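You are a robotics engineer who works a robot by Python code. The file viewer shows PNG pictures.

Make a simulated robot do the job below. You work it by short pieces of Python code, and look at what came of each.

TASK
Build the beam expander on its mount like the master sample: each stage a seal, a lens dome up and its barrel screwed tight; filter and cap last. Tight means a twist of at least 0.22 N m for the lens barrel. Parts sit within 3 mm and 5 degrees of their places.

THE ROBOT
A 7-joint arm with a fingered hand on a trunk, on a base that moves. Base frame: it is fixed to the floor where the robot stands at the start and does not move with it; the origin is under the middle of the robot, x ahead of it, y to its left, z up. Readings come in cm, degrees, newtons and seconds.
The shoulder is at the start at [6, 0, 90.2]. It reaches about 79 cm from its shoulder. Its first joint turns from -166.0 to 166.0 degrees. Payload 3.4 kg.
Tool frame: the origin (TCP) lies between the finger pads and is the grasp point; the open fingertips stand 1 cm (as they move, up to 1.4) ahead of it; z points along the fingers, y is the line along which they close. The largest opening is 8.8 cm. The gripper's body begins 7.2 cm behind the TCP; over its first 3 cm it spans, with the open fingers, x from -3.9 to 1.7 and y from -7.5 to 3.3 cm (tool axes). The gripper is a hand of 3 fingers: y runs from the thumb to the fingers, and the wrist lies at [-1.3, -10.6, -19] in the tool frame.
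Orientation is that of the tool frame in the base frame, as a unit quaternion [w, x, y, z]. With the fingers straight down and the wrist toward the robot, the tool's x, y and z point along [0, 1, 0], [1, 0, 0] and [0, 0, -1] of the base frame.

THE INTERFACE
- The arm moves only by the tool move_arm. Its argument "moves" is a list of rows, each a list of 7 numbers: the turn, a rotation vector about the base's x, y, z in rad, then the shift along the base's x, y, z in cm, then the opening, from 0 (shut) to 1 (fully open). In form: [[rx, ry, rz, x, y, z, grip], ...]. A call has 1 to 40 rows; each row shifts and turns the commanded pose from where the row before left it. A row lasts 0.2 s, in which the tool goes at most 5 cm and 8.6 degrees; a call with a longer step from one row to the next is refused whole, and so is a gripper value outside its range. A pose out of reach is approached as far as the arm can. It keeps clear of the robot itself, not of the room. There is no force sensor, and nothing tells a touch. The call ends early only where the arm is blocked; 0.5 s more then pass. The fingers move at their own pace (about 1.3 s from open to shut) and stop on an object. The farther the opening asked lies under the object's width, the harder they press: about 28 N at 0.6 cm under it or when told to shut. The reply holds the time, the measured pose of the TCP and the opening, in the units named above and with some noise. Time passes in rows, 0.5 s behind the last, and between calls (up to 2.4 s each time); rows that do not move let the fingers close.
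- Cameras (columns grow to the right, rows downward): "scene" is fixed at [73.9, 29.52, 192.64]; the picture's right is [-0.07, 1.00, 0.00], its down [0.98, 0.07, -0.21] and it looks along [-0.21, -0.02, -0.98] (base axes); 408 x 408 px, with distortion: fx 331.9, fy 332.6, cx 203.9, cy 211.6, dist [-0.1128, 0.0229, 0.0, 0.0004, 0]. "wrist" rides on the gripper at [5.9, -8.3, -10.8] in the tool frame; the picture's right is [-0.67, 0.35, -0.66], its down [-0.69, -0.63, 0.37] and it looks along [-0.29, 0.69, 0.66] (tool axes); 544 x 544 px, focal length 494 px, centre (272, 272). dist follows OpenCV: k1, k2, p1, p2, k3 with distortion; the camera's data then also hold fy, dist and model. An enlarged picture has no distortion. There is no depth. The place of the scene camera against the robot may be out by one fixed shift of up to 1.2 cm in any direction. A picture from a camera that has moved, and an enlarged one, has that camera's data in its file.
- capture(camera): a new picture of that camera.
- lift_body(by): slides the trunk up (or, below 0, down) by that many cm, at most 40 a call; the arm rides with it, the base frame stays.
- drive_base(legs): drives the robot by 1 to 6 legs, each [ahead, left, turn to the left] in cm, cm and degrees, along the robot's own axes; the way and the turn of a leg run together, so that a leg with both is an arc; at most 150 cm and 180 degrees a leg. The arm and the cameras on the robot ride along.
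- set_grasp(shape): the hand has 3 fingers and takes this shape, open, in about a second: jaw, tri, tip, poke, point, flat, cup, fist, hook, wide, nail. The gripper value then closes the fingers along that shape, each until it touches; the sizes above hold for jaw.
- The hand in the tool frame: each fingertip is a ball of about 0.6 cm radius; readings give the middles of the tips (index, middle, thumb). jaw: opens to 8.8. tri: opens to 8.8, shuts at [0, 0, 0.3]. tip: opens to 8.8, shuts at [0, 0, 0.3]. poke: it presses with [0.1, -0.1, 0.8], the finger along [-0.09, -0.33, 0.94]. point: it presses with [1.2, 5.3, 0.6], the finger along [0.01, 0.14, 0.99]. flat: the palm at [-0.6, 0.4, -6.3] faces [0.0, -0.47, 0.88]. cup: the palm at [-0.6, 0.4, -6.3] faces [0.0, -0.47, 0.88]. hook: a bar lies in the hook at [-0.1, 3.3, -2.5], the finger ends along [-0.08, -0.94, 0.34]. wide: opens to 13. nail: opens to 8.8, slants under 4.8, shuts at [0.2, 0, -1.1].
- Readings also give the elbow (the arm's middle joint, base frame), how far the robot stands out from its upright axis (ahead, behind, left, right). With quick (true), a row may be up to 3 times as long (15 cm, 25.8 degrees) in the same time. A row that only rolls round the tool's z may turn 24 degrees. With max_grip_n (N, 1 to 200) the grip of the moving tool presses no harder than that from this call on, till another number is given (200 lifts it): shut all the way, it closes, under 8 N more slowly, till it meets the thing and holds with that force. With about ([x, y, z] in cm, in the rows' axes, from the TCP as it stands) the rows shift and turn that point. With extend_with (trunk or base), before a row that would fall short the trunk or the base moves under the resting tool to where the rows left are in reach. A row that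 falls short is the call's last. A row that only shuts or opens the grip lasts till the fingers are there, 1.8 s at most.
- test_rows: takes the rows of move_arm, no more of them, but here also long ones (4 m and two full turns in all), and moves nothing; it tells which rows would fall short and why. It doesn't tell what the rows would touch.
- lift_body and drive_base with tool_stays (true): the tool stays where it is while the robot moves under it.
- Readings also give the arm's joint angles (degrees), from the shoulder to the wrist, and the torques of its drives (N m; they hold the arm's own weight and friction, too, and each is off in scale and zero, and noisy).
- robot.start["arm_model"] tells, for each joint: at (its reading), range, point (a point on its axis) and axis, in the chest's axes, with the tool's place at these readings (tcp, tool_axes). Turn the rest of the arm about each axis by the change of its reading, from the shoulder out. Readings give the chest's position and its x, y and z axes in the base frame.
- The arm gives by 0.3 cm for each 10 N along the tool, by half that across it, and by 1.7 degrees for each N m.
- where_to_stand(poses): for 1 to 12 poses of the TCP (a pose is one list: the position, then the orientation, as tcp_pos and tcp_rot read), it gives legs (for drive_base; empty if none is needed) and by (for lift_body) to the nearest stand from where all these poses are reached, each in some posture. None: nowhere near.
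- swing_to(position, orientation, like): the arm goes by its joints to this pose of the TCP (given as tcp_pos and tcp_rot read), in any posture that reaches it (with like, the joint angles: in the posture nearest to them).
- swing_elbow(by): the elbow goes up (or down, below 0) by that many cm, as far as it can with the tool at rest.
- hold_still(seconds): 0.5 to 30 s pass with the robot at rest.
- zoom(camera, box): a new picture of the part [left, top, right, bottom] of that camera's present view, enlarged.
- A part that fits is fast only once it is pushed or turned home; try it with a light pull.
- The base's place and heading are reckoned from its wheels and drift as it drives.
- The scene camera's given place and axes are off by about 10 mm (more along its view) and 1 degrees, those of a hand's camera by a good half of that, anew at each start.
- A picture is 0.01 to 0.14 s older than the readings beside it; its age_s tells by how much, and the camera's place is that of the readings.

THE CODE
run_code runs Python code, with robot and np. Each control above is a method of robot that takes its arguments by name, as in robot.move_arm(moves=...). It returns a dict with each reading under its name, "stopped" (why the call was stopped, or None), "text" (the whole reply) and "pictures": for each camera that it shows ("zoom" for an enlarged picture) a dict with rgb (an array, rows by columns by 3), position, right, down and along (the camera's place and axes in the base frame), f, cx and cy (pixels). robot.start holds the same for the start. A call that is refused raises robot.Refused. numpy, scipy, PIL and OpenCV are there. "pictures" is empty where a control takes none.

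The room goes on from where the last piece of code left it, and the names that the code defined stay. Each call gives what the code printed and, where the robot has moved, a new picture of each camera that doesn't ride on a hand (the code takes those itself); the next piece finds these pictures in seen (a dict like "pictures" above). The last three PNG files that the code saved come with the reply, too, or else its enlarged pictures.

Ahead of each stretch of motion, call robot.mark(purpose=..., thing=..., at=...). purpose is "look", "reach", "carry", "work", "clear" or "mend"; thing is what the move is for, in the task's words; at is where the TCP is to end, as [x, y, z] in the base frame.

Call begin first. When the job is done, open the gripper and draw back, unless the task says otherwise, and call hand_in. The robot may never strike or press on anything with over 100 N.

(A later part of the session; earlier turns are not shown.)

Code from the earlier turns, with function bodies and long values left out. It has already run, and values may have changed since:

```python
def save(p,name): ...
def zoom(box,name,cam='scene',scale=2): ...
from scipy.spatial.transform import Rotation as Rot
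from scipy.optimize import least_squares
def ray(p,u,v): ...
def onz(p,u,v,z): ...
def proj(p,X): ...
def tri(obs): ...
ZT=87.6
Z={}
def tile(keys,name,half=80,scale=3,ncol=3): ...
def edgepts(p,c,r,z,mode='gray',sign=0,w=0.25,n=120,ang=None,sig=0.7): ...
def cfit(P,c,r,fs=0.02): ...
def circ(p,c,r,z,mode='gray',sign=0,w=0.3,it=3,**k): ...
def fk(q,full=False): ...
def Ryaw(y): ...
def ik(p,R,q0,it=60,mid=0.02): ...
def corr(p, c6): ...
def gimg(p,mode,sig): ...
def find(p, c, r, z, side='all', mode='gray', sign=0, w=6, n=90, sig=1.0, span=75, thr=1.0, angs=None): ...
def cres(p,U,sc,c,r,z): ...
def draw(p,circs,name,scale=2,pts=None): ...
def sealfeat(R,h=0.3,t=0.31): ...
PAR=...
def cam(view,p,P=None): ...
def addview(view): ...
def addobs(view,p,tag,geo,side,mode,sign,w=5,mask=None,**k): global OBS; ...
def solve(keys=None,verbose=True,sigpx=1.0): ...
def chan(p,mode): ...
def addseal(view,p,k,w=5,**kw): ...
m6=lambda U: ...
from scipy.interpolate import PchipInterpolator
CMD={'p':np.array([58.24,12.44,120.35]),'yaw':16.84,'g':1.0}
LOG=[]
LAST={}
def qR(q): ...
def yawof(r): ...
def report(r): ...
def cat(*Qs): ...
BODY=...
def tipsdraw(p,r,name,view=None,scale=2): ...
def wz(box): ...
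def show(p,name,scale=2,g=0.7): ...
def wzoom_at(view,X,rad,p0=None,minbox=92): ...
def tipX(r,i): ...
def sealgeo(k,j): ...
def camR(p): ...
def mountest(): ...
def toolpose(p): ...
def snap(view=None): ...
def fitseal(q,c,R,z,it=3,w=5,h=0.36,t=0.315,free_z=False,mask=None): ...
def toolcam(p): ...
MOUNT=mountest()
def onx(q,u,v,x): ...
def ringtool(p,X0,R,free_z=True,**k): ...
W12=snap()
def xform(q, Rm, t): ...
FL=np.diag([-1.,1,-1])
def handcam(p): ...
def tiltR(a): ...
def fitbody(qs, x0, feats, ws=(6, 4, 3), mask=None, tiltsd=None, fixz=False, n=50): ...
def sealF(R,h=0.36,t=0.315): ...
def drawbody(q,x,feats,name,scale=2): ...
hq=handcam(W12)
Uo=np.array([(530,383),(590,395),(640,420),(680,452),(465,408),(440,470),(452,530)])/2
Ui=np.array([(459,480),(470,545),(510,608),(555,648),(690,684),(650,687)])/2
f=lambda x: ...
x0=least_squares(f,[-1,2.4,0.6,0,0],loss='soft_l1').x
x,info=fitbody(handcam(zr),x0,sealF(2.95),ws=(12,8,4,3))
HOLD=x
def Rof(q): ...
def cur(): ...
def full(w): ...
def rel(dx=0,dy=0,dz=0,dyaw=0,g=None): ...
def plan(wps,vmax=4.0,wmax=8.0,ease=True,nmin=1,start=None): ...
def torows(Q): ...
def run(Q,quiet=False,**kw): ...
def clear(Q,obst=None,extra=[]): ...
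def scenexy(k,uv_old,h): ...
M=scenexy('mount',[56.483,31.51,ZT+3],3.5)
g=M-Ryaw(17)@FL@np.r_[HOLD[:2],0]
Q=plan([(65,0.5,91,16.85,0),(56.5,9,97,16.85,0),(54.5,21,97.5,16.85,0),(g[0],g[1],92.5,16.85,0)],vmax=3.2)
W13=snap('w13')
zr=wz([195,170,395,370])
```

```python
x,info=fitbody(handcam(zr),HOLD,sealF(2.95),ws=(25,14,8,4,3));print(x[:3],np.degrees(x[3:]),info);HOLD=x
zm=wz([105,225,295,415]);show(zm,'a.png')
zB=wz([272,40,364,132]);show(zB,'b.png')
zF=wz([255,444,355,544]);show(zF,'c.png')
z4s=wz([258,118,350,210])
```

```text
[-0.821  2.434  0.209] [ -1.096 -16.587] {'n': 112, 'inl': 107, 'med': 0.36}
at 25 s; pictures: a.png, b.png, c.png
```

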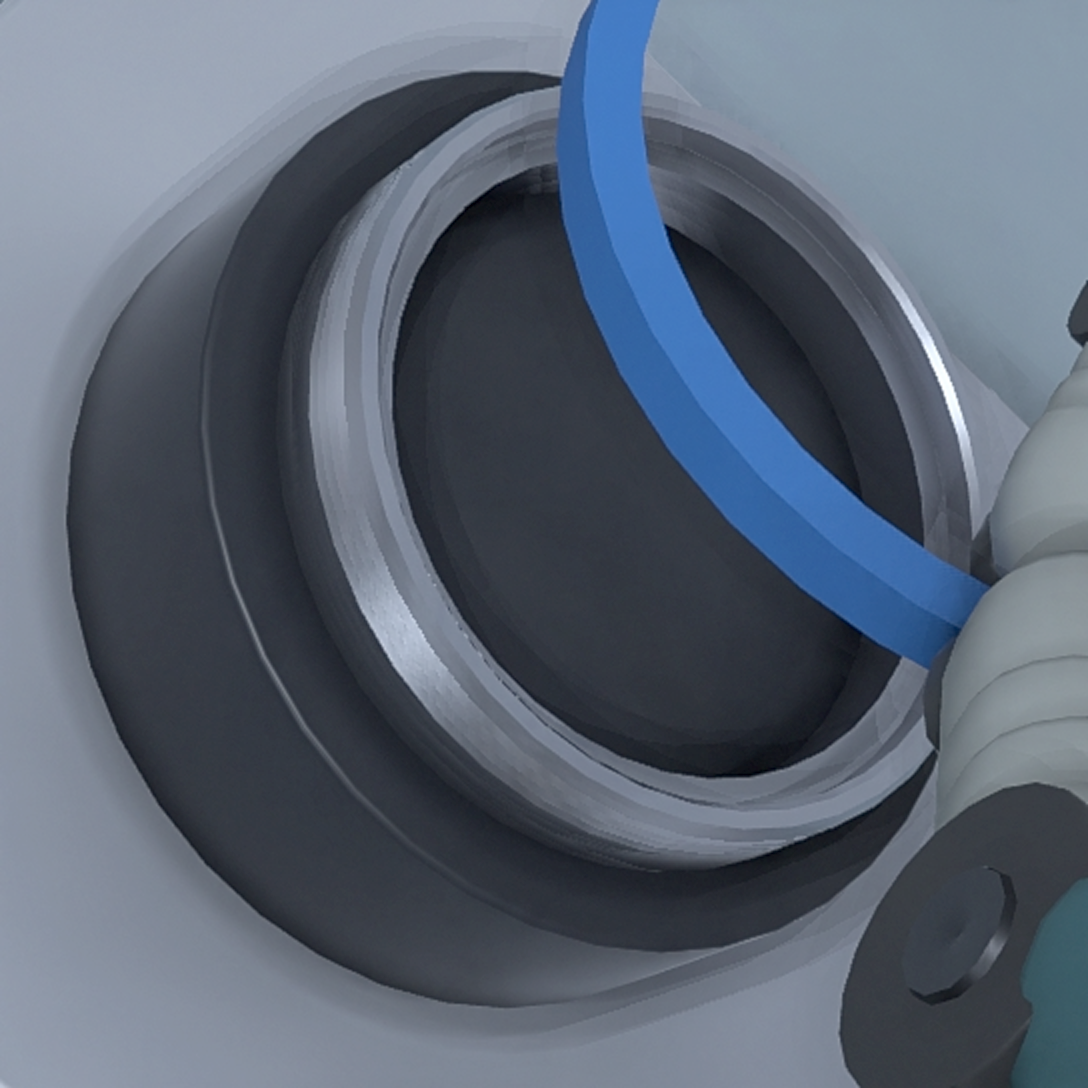

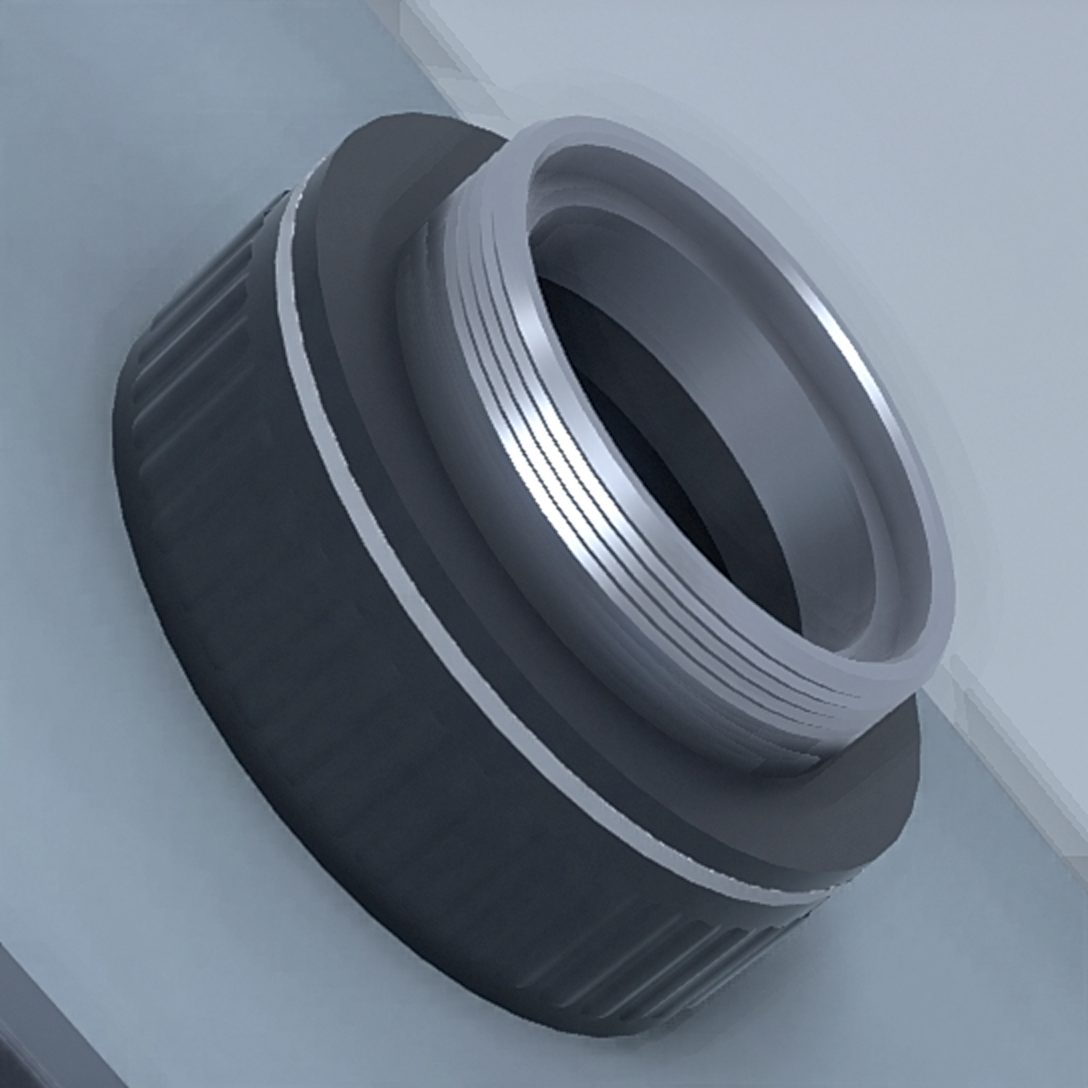

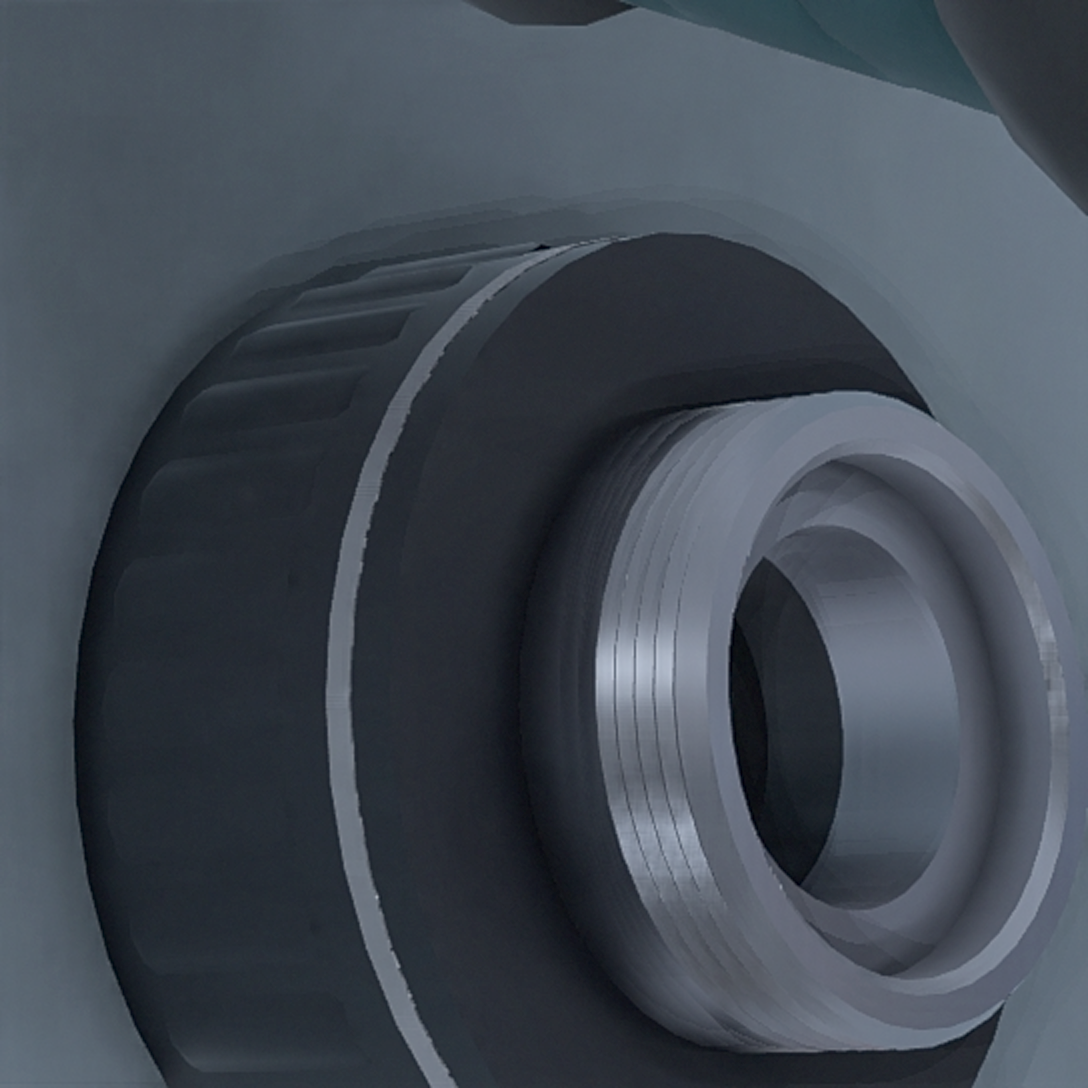

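```python
for it in range(2):
    PAR['railh'][:]=PAR['railh']; addseal('w13',z4s,'seal4',w=20 if it==0 else 5)
    solve(['v_w13','railh','seal4'],verbose=it==1)
zt=PAR['zt'][0]
def fitprofile(q,picks,c0,init,zfix,extra=None):
    names=list(picks)
    def f(x):
        o=[cres(q,np.array(picks[n])/2,60,x[:2],x[2+2*i],x[3+2*i]) for i,n in enumerate(names)]
        o.append([(x[3+2*names.index(n)]-z)*200 for n,z in zfix.items()])
        if extra: o.append(extra(x))
        return np.concatenate(o)
    s=least_squares(f,np.r_[c0,np.array([init[n] for n in names]).ravel()],loss='soft_l1')
    print('c',s.x[:2],'res',np.abs(s.fun).mean())
    for i,n in enumerate(names):print('  ',n,'r %.3f h %.3f'%(s.x[2+2*i],s.x[3+2*i]-zt))
    return s.x
pB=dict(bot=[(113,440),(125,520),(170,640),(250,770),(350,890),(470,985),(590,1036)],
sh=[(345,140),(380,116),(420,112),(470,123),(505,138),(918,700),(919,780),(905,830),(870,863),(316,230)],
topo=[(540,123),(580,116),(640,130),(720,185),(800,265),(870,360),(925,465),(950,550),(955,600),(948,650)],
topi=[(528,200),(545,160),(590,144),(650,165),(530,270),(560,350),(620,470),(700,560),(780,620),(860,659),(910,650),(930,600)],
ledge=[(530,238),(575,206),(620,215),(700,272),(780,360),(840,455),(873,560),(870,620),(845,650)],
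nb=[(398,300),(410,380),(460,490),(550,610),(650,710),(760,775)])
cB=scenexy('barB',[77.634,39.149,ZT+3],2.5);print(cB)
qB=cam('w13',zB)
xB=fitprofile(qB,pB,cB[:2],dict(bot=(2.6,zt),sh=(2.6,zt+1.8),topo=(1.9,zt+2.5),topi=(1.8,zt+2.5),ledge=(1.5,zt+2.2),nb=(1.95,zt+1.8)),dict(bot=zt))
draw(qB,[(xB[:2],xB[2+2*i],xB[3+2*i]) for i in range(6)],'b.png')
qm=cam('w13',zm)
draw(qm,[(M,3.1,zt+0.9),(M,3.1,zt+2.8),(M,2.55,zt+2.8),(M,2.5,zt+3.5),(M,2.37,zt+3.5),(M,2.1,zt+3.25)],'a.png')
```

```text
v_w13 [-0.003  0.001  0.     0.019  0.076 -0.013] +- [0.001 0.001 0.002 0.043 0.038 0.042]
railh [0.864] +- [0.076]
seal4 [73.198 35.756] +- [0.012 0.012]
med res 0.2820121010734133 [('w2', ('seal2', 1), 0.6), ('w2', ('seal5', 1), 0.8), ('w2', ('seal5', 3), 0.8), ('w2', ('seal6', 1), 1.1), ('w2', ('seal6', 3), 0.6), ('w3', ('seal2', 1), 0.9), ('w5', ('seal2', 1), 1.2), ('w13', ('seal4', 2), -1.6), ('w13', ('seal4', 1), 1.7)]
[80.46  40.206 87.691]
c [80.609 40.204] res 0.8934447691597727
   bot r 2.680 h 0.000
   sh r 2.646 h 1.720
   topo r 1.949 h 2.618
   topi r 1.768 h 2.572
   ledge r 1.542 h 2.319
   nb r 2.083 h 1.824
at 25 s; pictures: b.png, a.png
```

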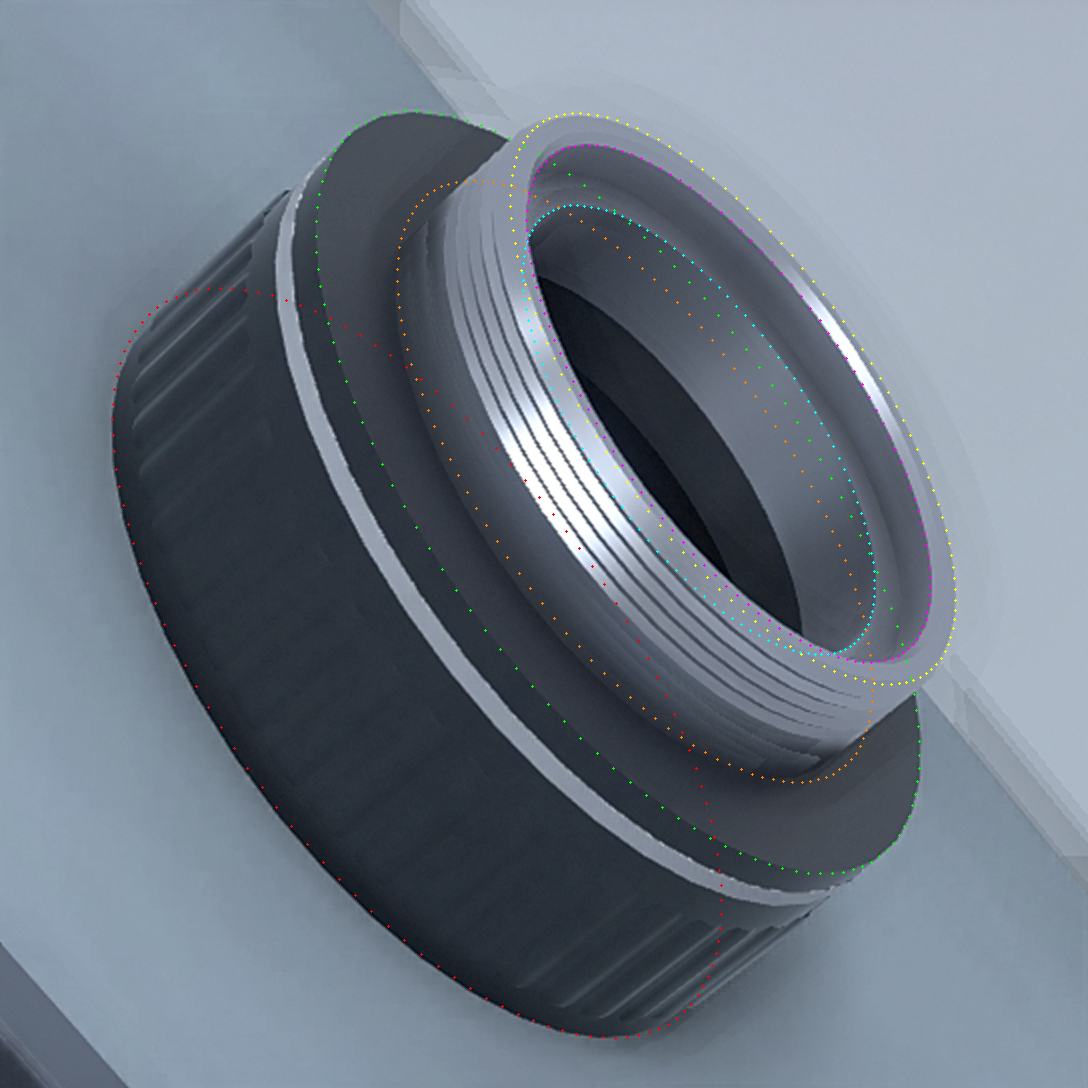

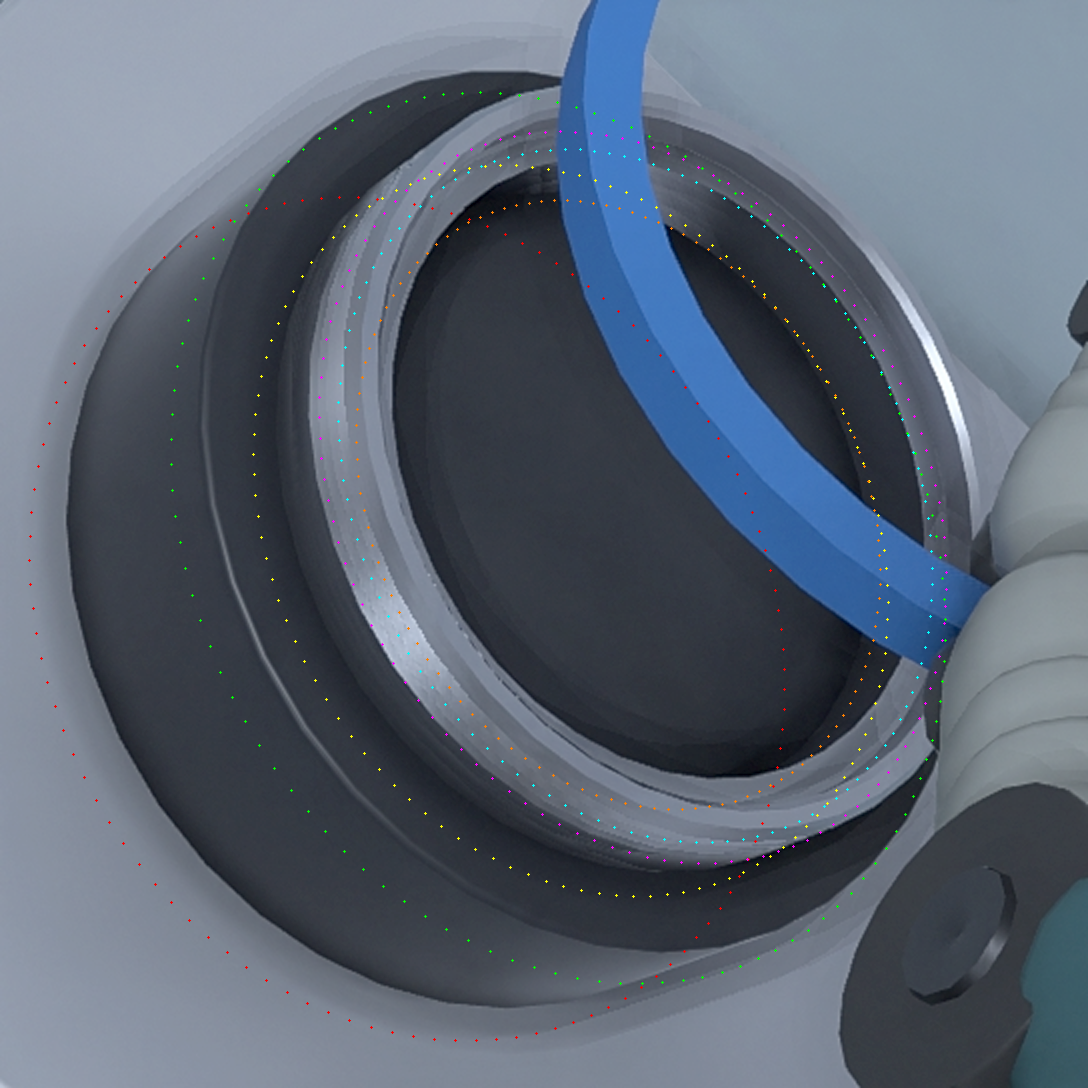

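```python
pM=dict(bot=[(68,500),(75,600),(120,745),(205,863),(330,960),(470,1003),(540,1004),(90,365),(150,265)],
sh=[(265,190),(340,118),(470,73),(540,73),(210,310),(203,420),(225,570),(300,720),(400,840),(540,925),(670,952),(760,935),(880,850)],
topo=[(560,88),(680,100),(780,160),(860,238),(930,335),(975,450),(470,112),(350,380)],
topi=[(378,380),(385,290),(420,195),(490,133),(550,115),(650,116),(740,155),(830,235),(900,325),(950,430),(972,520),(410,530),(480,665),(580,760),(700,805),(790,803),(870,770)],
ledge=[(530,168),(660,168),(740,208),(830,300),(890,400),(922,520),(393,400),(420,545),(500,670),(600,745),(720,777),(820,750),(440,235)])
qs=cam('scene',Z['mount'])
Us,scs=find(qs,M,2.12,zt+3.3,'all','gray',1,5);print(len(Us))
xM=fitprofile(qm,pM,M[:2],dict(bot=(3.1,zt+1),sh=(3.1,zt+2.8),topo=(2.5,zt+3.6),topi=(2.37,zt+3.6),ledge=(2.13,zt+3.3)),{},extra=lambda x:cres(qs,Us,scs,x[:2],x[10],x[11]))
draw(qm,[(xM[:2],xM[2+2*i],xM[3+2*i]) for i in range(5)],'a.png')
```

```text
90
c [58.752 32.273] res 1.055817468499571
   bot r 3.068 h 1.294
   sh r 3.054 h 3.049
   topo r 2.570 h 3.837
   topi r 2.364 h 3.864
   ledge r 2.125 h 3.653
at 25 s; pictures: a.png
```

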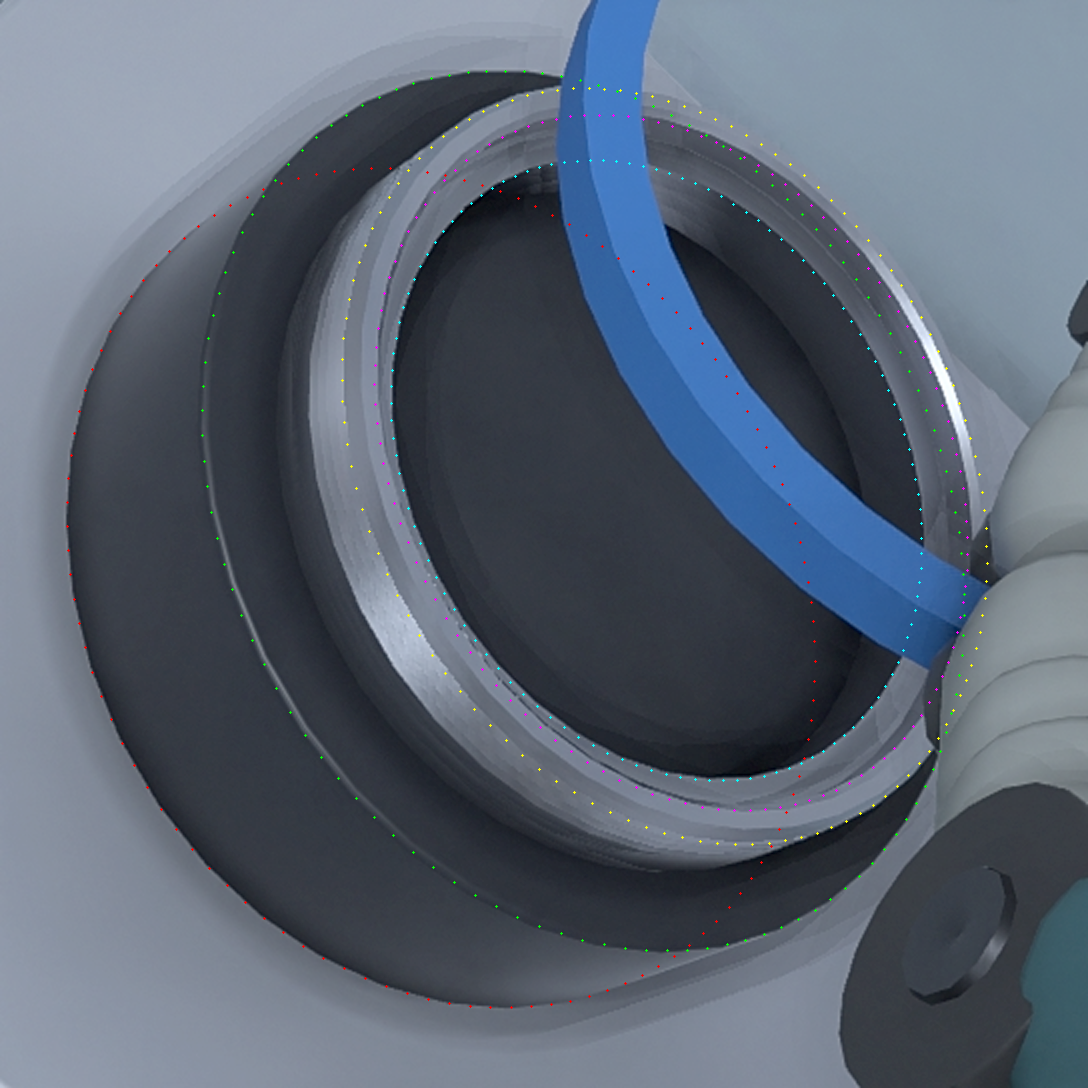

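```python
M=xM[:2].copy();ZSH=zt+3.05
def solvepose(hold,center,normal,yaw,g):
    nh=tiltR(hold[3:])@[0,0,1.]
    mk=lambda t:np.r_[0,0,0,yaw,g,t]
    t=least_squares(lambda t:(Rof(mk(t))@FL@nh-normal)*50,[0,0]).x
    q=mk(t);q[:3]=center-Rof(q)@FL@hold[:3];return q
def leann(yaw,fwd,left):
    R=Ryaw(yaw);n=np.array([0,0,1.])+np.tan(np.radians(fwd))*R[:,1]+np.tan(np.radians(left))*R[:,0]
    return n/np.linalg.norm(n)
qh=solvepose(HOLD,np.r_[M,ZSH+0.81+1.0],leann(16.85,4,0),16.85,0);print(qh)
Q=plan([qh],vmax=1.2,wmax=4);print(len(Q),clear(Q));print(robot.test_rows(moves=torows(Q))['text'])
r=run(Q)
W14=snap();zr=wz([150,150,400,400]);show(zr,'a.png');sz=zoom([180,192,248,260],'c.png')
x,info=fitbody(handcam(zr),HOLD,sealF(2.95),ws=(20,12,8,4,3));print(x[:3],np.degrees(x[3:]),info);HOLD=x
```

```text
[56.626 30.851 89.741 16.85   0.    15.033  7.647]
7 (11.6, 6, [-1, -6.5, -13.5])
every row is in reach
fingertips at the last pose, as now bent (base frame): [[56.9, 31.1, 90.8], [57.1, 28.9, 94.1], [56.0, 30.6, 90.9]]
t 26.8 stop None tcp [56.71, 30.73, 89.7] err [ 0.08 -0.12 -0.04] yaw 17.3 (16.9) tilt [-7.3  14.72] w 0.0 tips [[0.4, 0.31, -0.95], [-0.67, -0.32, -4.72], [0.17, -0.77, -1.09]]
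   q [29.7, 2.9, 14.3, 138.0, 69.8, 22.6, -72.6] tau [0.92, -4.33, -0.51, -3.94, 0.17, 0.32, -0.01] chest [16.71, 19.37, 104.13]
tool by camera [56.724 30.811 89.747] cmd err [ 0.099 -0.04   0.006] yaw 17.28 tilt [-7.316 14.575]
[-0.776  2.447  0.177] [ -1.306 -18.165] {'n': 125, 'inl': 103, 'med': 0.4}
at 27 s; pictures: scene, a.png, c.png
```

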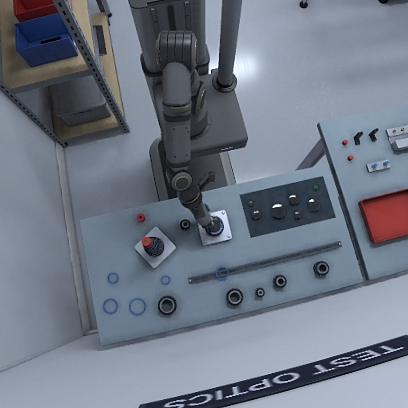

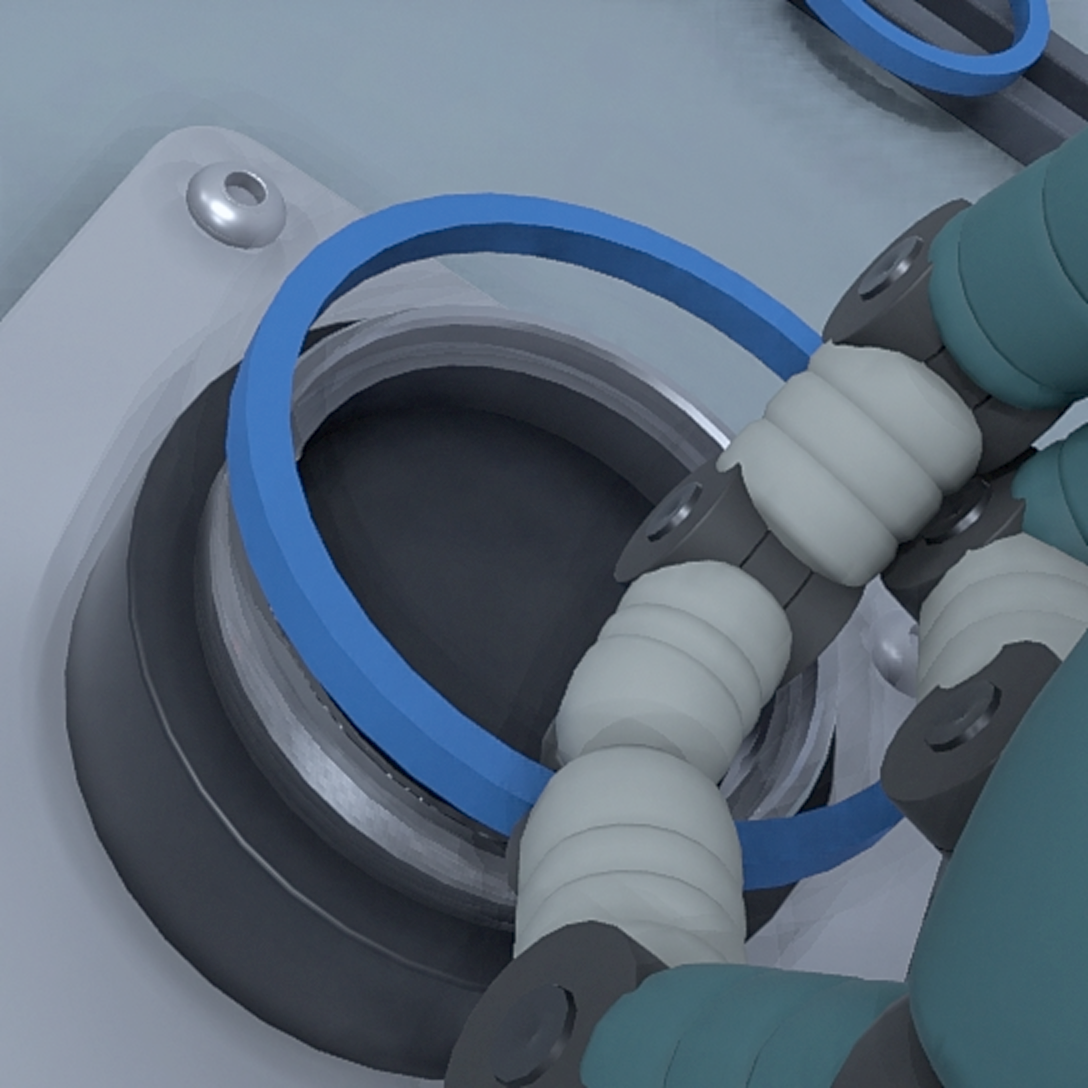

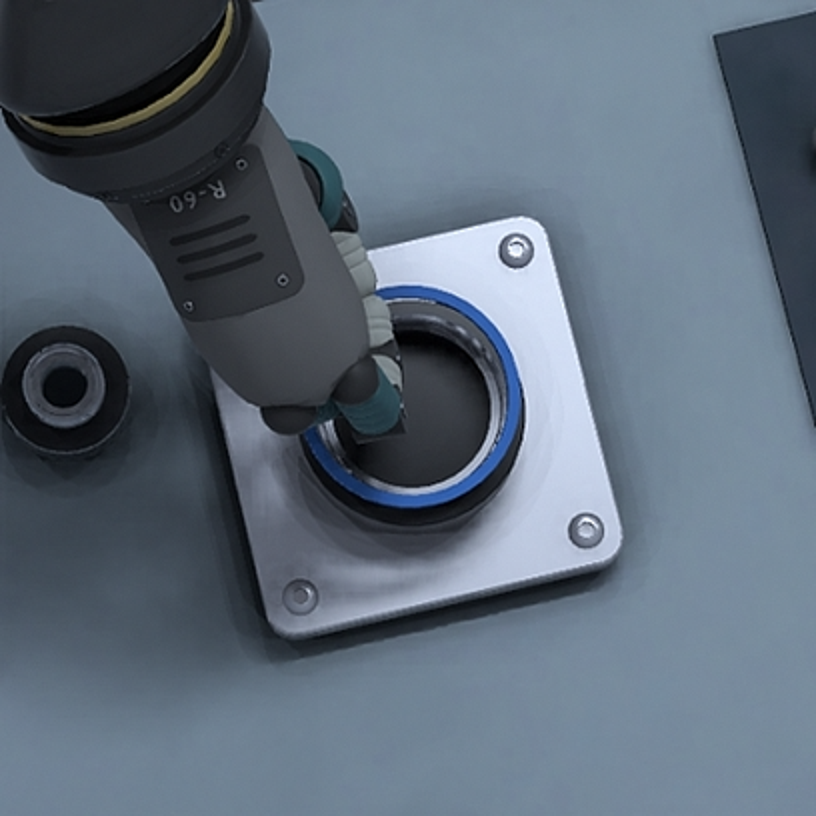

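```python
def hand2world(p,hold):
    Rs,t,_=MOUNT;Rt=camR(p)@Rs.T;tt=p['position']-Rt@t
    c=tt+Rt@FL@hold[:3];n=Rt@FL@tiltR(hold[3:])@[0,0,1.]
    a=np.cross([0,0,1.],n);a=a/np.linalg.norm(a)*np.arcsin(np.linalg.norm(a))
    return np.r_[c,a[:2]]
def lean(x,yaw):
    n=tiltR(x[3:])@[0,0,1.];R=Ryaw(yaw);return np.degrees([n@R[:,1],n@R[:,0]])
def infl(d,yaw):
    R=Ryaw(yaw);return np.array([d[:2]@R[:2,1],d[:2]@R[:2,0]])
mountF=[(3.068,-1.755,'near','log',1,2),(3.054,0,'all','log',1,2,dict(angs=np.r_[np.linspace(75,115,20),-np.linspace(75,115,20)])),(2.125,0.604,'far','log',1,2),(2.364,0.815,'far','log',1,1),(2.565,0.79,'far','log',0,1)]
def notblue(q,U):
    b=gimg(q,'nblue',1.0);ok=np.ones(len(U),bool)
    for du,dv in [(0,0),(5,0),(-5,0),(0,5),(0,-5)]:
        ok&=b[np.clip(U[:,1].astype(int)+dv,0,b.shape[0]-1),np.clip(U[:,0].astype(int)+du,0,b.shape[1]-1)]<70
    return ok
qw=corr(zr,PAR['cw'])
xm0,info=fitbody(corr(zm,PAR['cw']),np.r_[M,ZSH,0,0],mountF,ws=(6,4,3),tiltsd=0.1,mask=notblue);print('prev view',xm0,info)
xm,info=fitbody(qw,np.r_[M,ZSH,0,0],mountF,ws=(8,4,3),tiltsd=0.1,mask=notblue);print(xm,info)
xr=hand2world(zr,HOLD);print('ring',xr[:3],'rel',xr[:3]-xm[:3],'lean fwd,left',lean(xr,16.85))
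drawbody(qw,xm,mountF,'a.png')
qs=cam('scene',sz)
xs,info=fitbody(qs,np.r_[M,ZSH+(xr[2]-xm[2]),xr[3:]],[(2.95,0.36,'all','blue',-1,5),(2.635,0.36,'all','blue',1,5)],ws=(6,3,2),fixz=True);print('scene',xs[:3],xs[:2]-M,lean(xs,16.85),info)
```

```text
prev view [58.751 32.259 88.233 -0.     0.   ] {'n': 90, 'inl': 48, 'med': 0.67}
[58.85  32.315 88.289  0.     0.   ] {'n': 164, 'inl': 134, 'med': 0.34}
ring [58.855 32.218 90.023] rel [ 0.005 -0.097  1.734] lean fwd,left [4.044 1.912]
scene [58.628 32.081 89.975] [-0.124 -0.192] [2.881 1.728] {'n': 75, 'inl': 75, 'med': 0.01}
at 27 s; pictures: a.png
```

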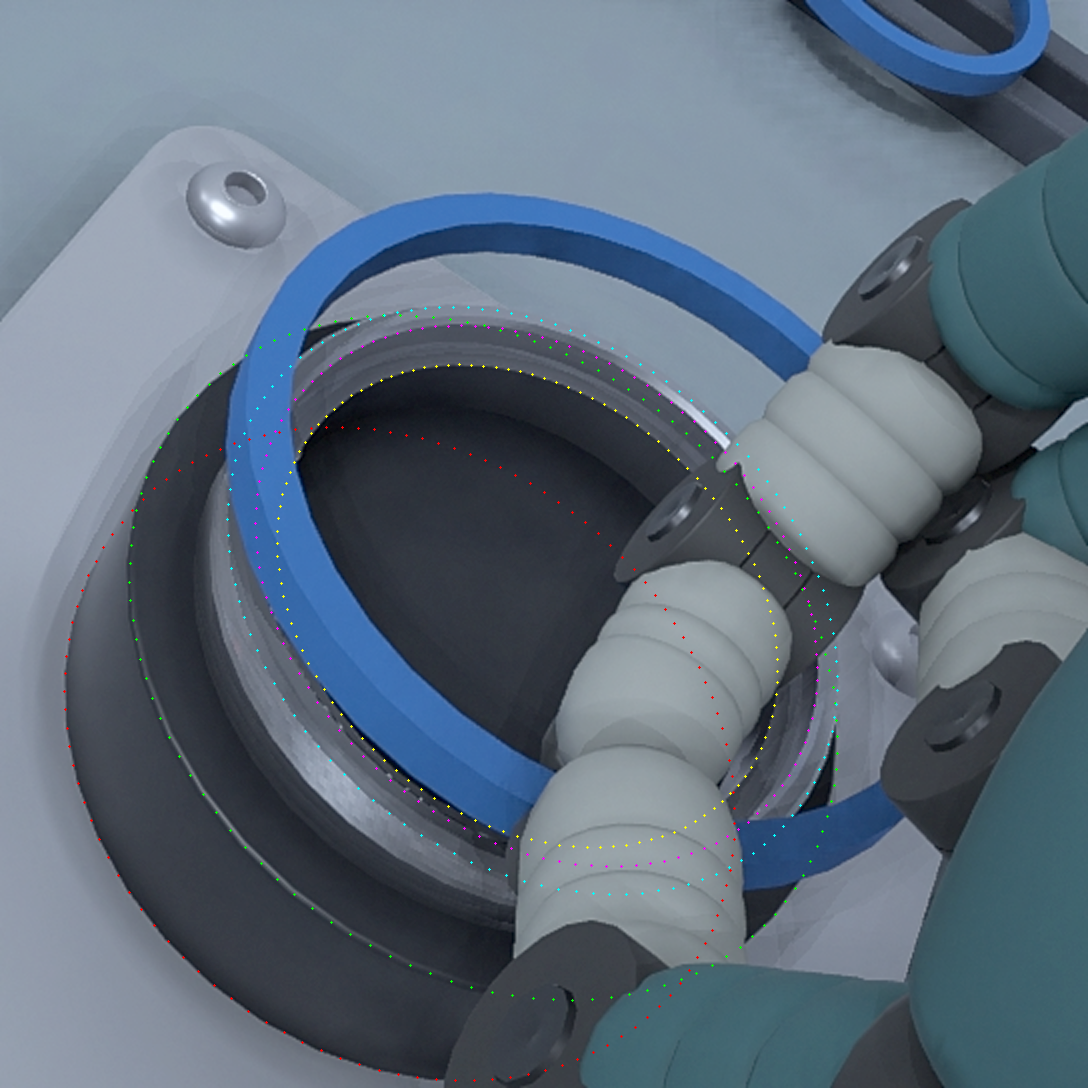

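```python
qs0=cam('scene',Z['mount'])
for nm,ft in dict(ledge=[(2.125,0.604,'all','gray',1,3)],topo=[(2.565,0.79,'far','gray',-1,3,dict(span=110))],sh=[(3.054,0,'far','gray',1,3,dict(span=100))],bot=[(3.068,-1.755,'near','gray',1,3)]).items():
    U,sc=find(qs0,M,ft[0][0],ZSH+ft[0][1],ft[0][2],ft[0][3],ft[0][4],4,**(ft[0][6] if len(ft[0])>6 else {}))
    s=least_squares(lambda x:cres(qs0,U,sc,x[:2],x[2],ZSH+ft[0][1]),np.r_[M,ft[0][0]],loss='cauchy',f_scale=0.3);print(nm,s.x,np.median(np.abs(s.fun)))
U,sc=find(qs,xs[:2],2.95,xs[2]+0.36,'all','blue',-1,3,thr=5)
s=least_squares(lambda x:cres(qs,U,sc,x[:2],x[2],xs[2]+0.36),np.r_[M,2.95],loss='cauchy',f_scale=0.3);print('ring level fit',s.x,np.median(np.abs(s.fun)))
```

```text
ledge [58.742 32.197  2.134] 0.0696842864259197
topo [58.726 32.2    2.558] 0.06503458601353987
sh [58.747 32.198  3.086] 0.05314704149875833
bot [58.362 32.261  3.231] 0.1754840900982568
ring level fit [58.646 32.079  2.965] 0.1095949009216936
at 27 s; pictures: none, as the robot has not moved
```

```python
MS=np.array([58.74,32.198])
def fuse(dw,lw,ds,ls,sl=0.15):
    lw=lw/np.linalg.norm(lw);ls=ls/np.linalg.norm(ls)
    A=(np.eye(3)-np.outer(lw,lw))/0.02**2+np.outer(lw,lw)/sl**2;B=(np.eye(3)-np.outer(ls,ls))/0.02**2
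    return np.linalg.solve(A+B,A@dw+B@ds)
d=fuse(xr[:3]-xm[:3],xm[:3]-qw['position'],xs[:3]-np.r_[MS,ZSH],xs[:3]-qs['position']);print(d)
r=run(plan([rel(-d[0],-d[1],-0.45),rel(-d[0],-d[1],-(d[2]-0.72))],vmax=0.4))
W15=snap();zr=wz([150,150,400,400]);show(zr,'a.png');sz=zoom([180,192,248,260],'c.png')
x,info=fitbody(handcam(zr),HOLD,sealF(2.95),ws=(12,8,4,3));print(x[:3],np.degrees(x[3:]),info);HOLD=x
qw=corr(zr,PAR['cw']);xm,info=fitbody(qw,np.r_[M,ZSH,0,0],mountF,ws=(8,4,3),tiltsd=0.1,mask=notblue);print(xm,info)
xr=hand2world(zr,HOLD);print('rel',xr[:3]-xm[:3],'lean fwd,left',lean(xr,16.85))
qs=cam('scene',sz)
xs,info=fitbody(qs,np.r_[MS,ZSH+(xr[2]-xm[2]),xr[3:]],[(2.95,0.36,'all','blue',-1,5),(2.635,0.36,'all','blue',1,5)],ws=(6,3,2),fixz=True);print('scene',xs[:2]-MS,lean(xs,16.85),info)
print(fuse(xr[:3]-xm[:3],xm[:3]-qw['position'],xs[:3]-np.r_[MS,ZSH],xs[:3]-qs['position']))
```

```text
[-0.09  -0.113  1.846]
t 28.0 stop None tcp [56.77, 30.89, 88.57] err [ 0.05 -0.07 -0.04] yaw 17.3 (16.9) tilt [-7.3  14.72] w 0.0 tips [[0.4, 0.31, -0.95], [-0.67, -0.32, -4.72], [0.17, -0.77, -1.09]]
   q [29.7, 5.3, 14.8, 138.2, 75.3, 21.1, -78.5] tau [0.44, -4.88, 0.28, -3.47, 0.17, 0.21, -0.04] chest [16.71, 19.37, 104.13]
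tool by camera [56.857 30.874 88.576] cmd err [ 0.142 -0.09  -0.038] yaw 17.24 tilt [-7.307 14.627]
[-0.759  2.404  0.265] [ -0.811 -19.346] {'n': 96, 'inl': 68, 'med': 0.32}
[58.973 32.32  88.132  0.    -0.   ] {'n': 84, 'inl': 43, 'med': 0.69}
rel [-0.004 -0.093  0.802] lean fwd,left [3.539 3.044]
scene [0.008 0.039] [1.439 3.165] {'n': 75, 'inl': 74, 'med': 0.2}
[ 0.01  -0.026  0.782]
at 28 s; pictures: scene, a.png, c.png
```

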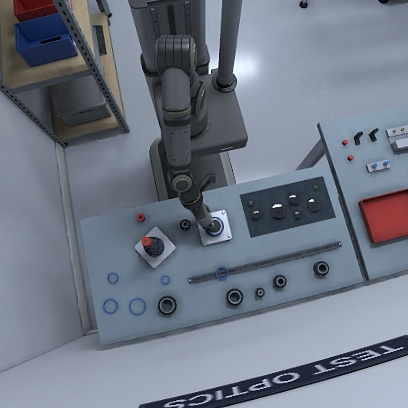

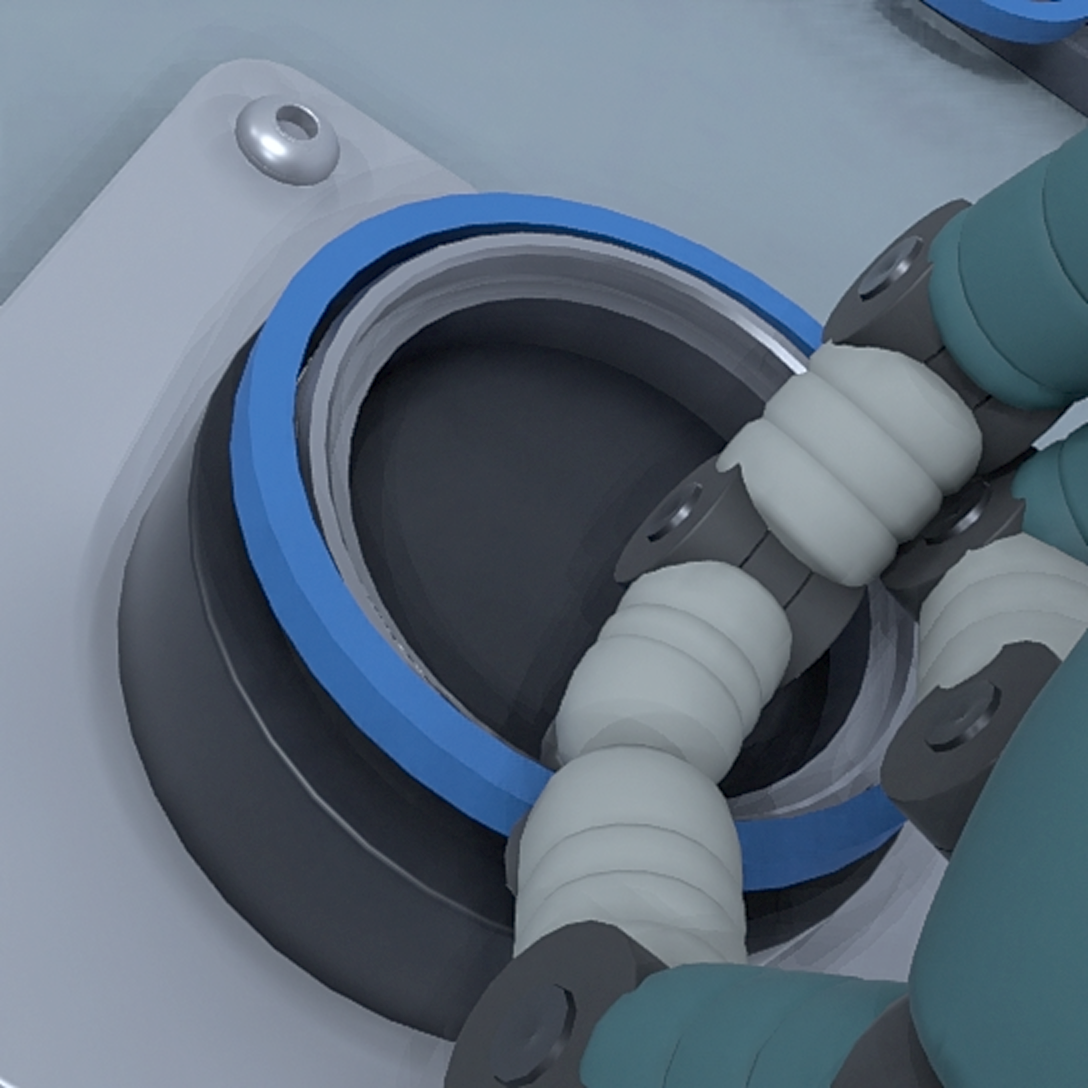

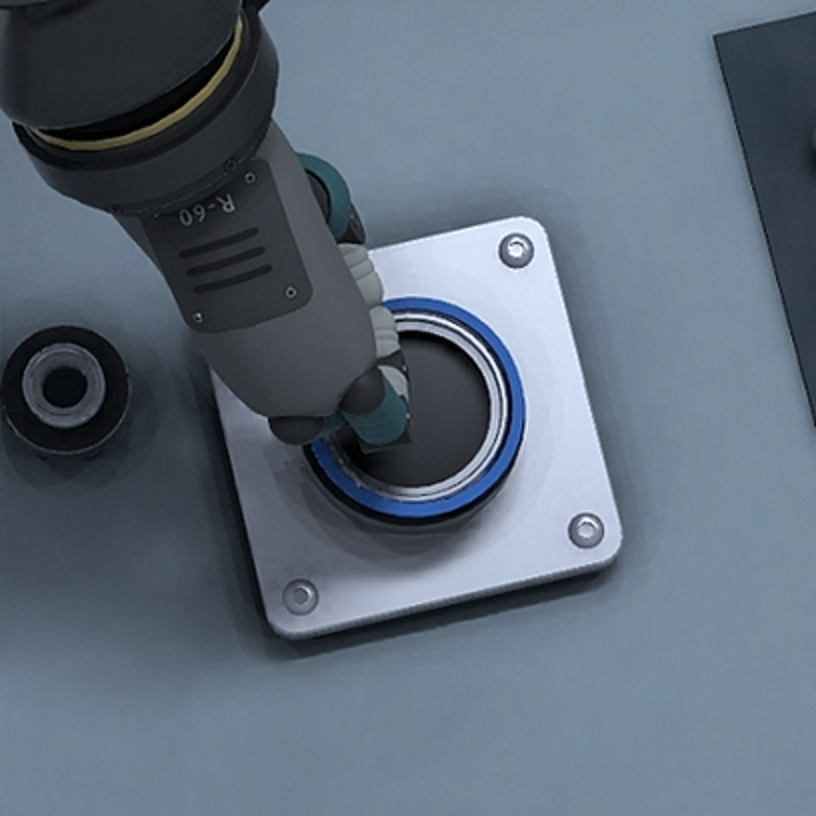

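```python
robot.mark(purpose='clear',thing='largest seal',at=[float(v) for v in rel(dz=1.5)[:3]])
r=run(np.array([cur(),rel(dz=-0.1),rel(dz=-0.1,g=0.12),rel(dz=0.3,g=0.12),rel(dz=1.2,g=0.12)]))
W16=snap();zr=wz([130,150,400,420]);show(zr,'a.png');sz=zoom([180,192,248,260],'c.png')
```

```text
t 30.0 stop None tcp [56.66, 31.03, 89.84] err [-0.06  0.07  0.03] yaw 17.2 (16.9) tilt [-7.24 14.41] w 1.15 tips [[0.23, 1.25, -0.98], [-0.74, -0.3, -4.04], [0.2, -1.1, -1.23]]
   q [29.4, 2.7, 14.4, 138.0, 69.7, 22.4, -72.1] tau [0.13, -5.42, -0.37, -3.75, 0.08, 0.32, 0.01] chest [16.7, 19.37, 104.13]
tool by camera [56.844 30.899 89.772] cmd err [ 0.128 -0.065 -0.043] yaw 17.31 tilt [-7.248 14.593]
at 30 s; pictures: scene, a.png, c.png
```

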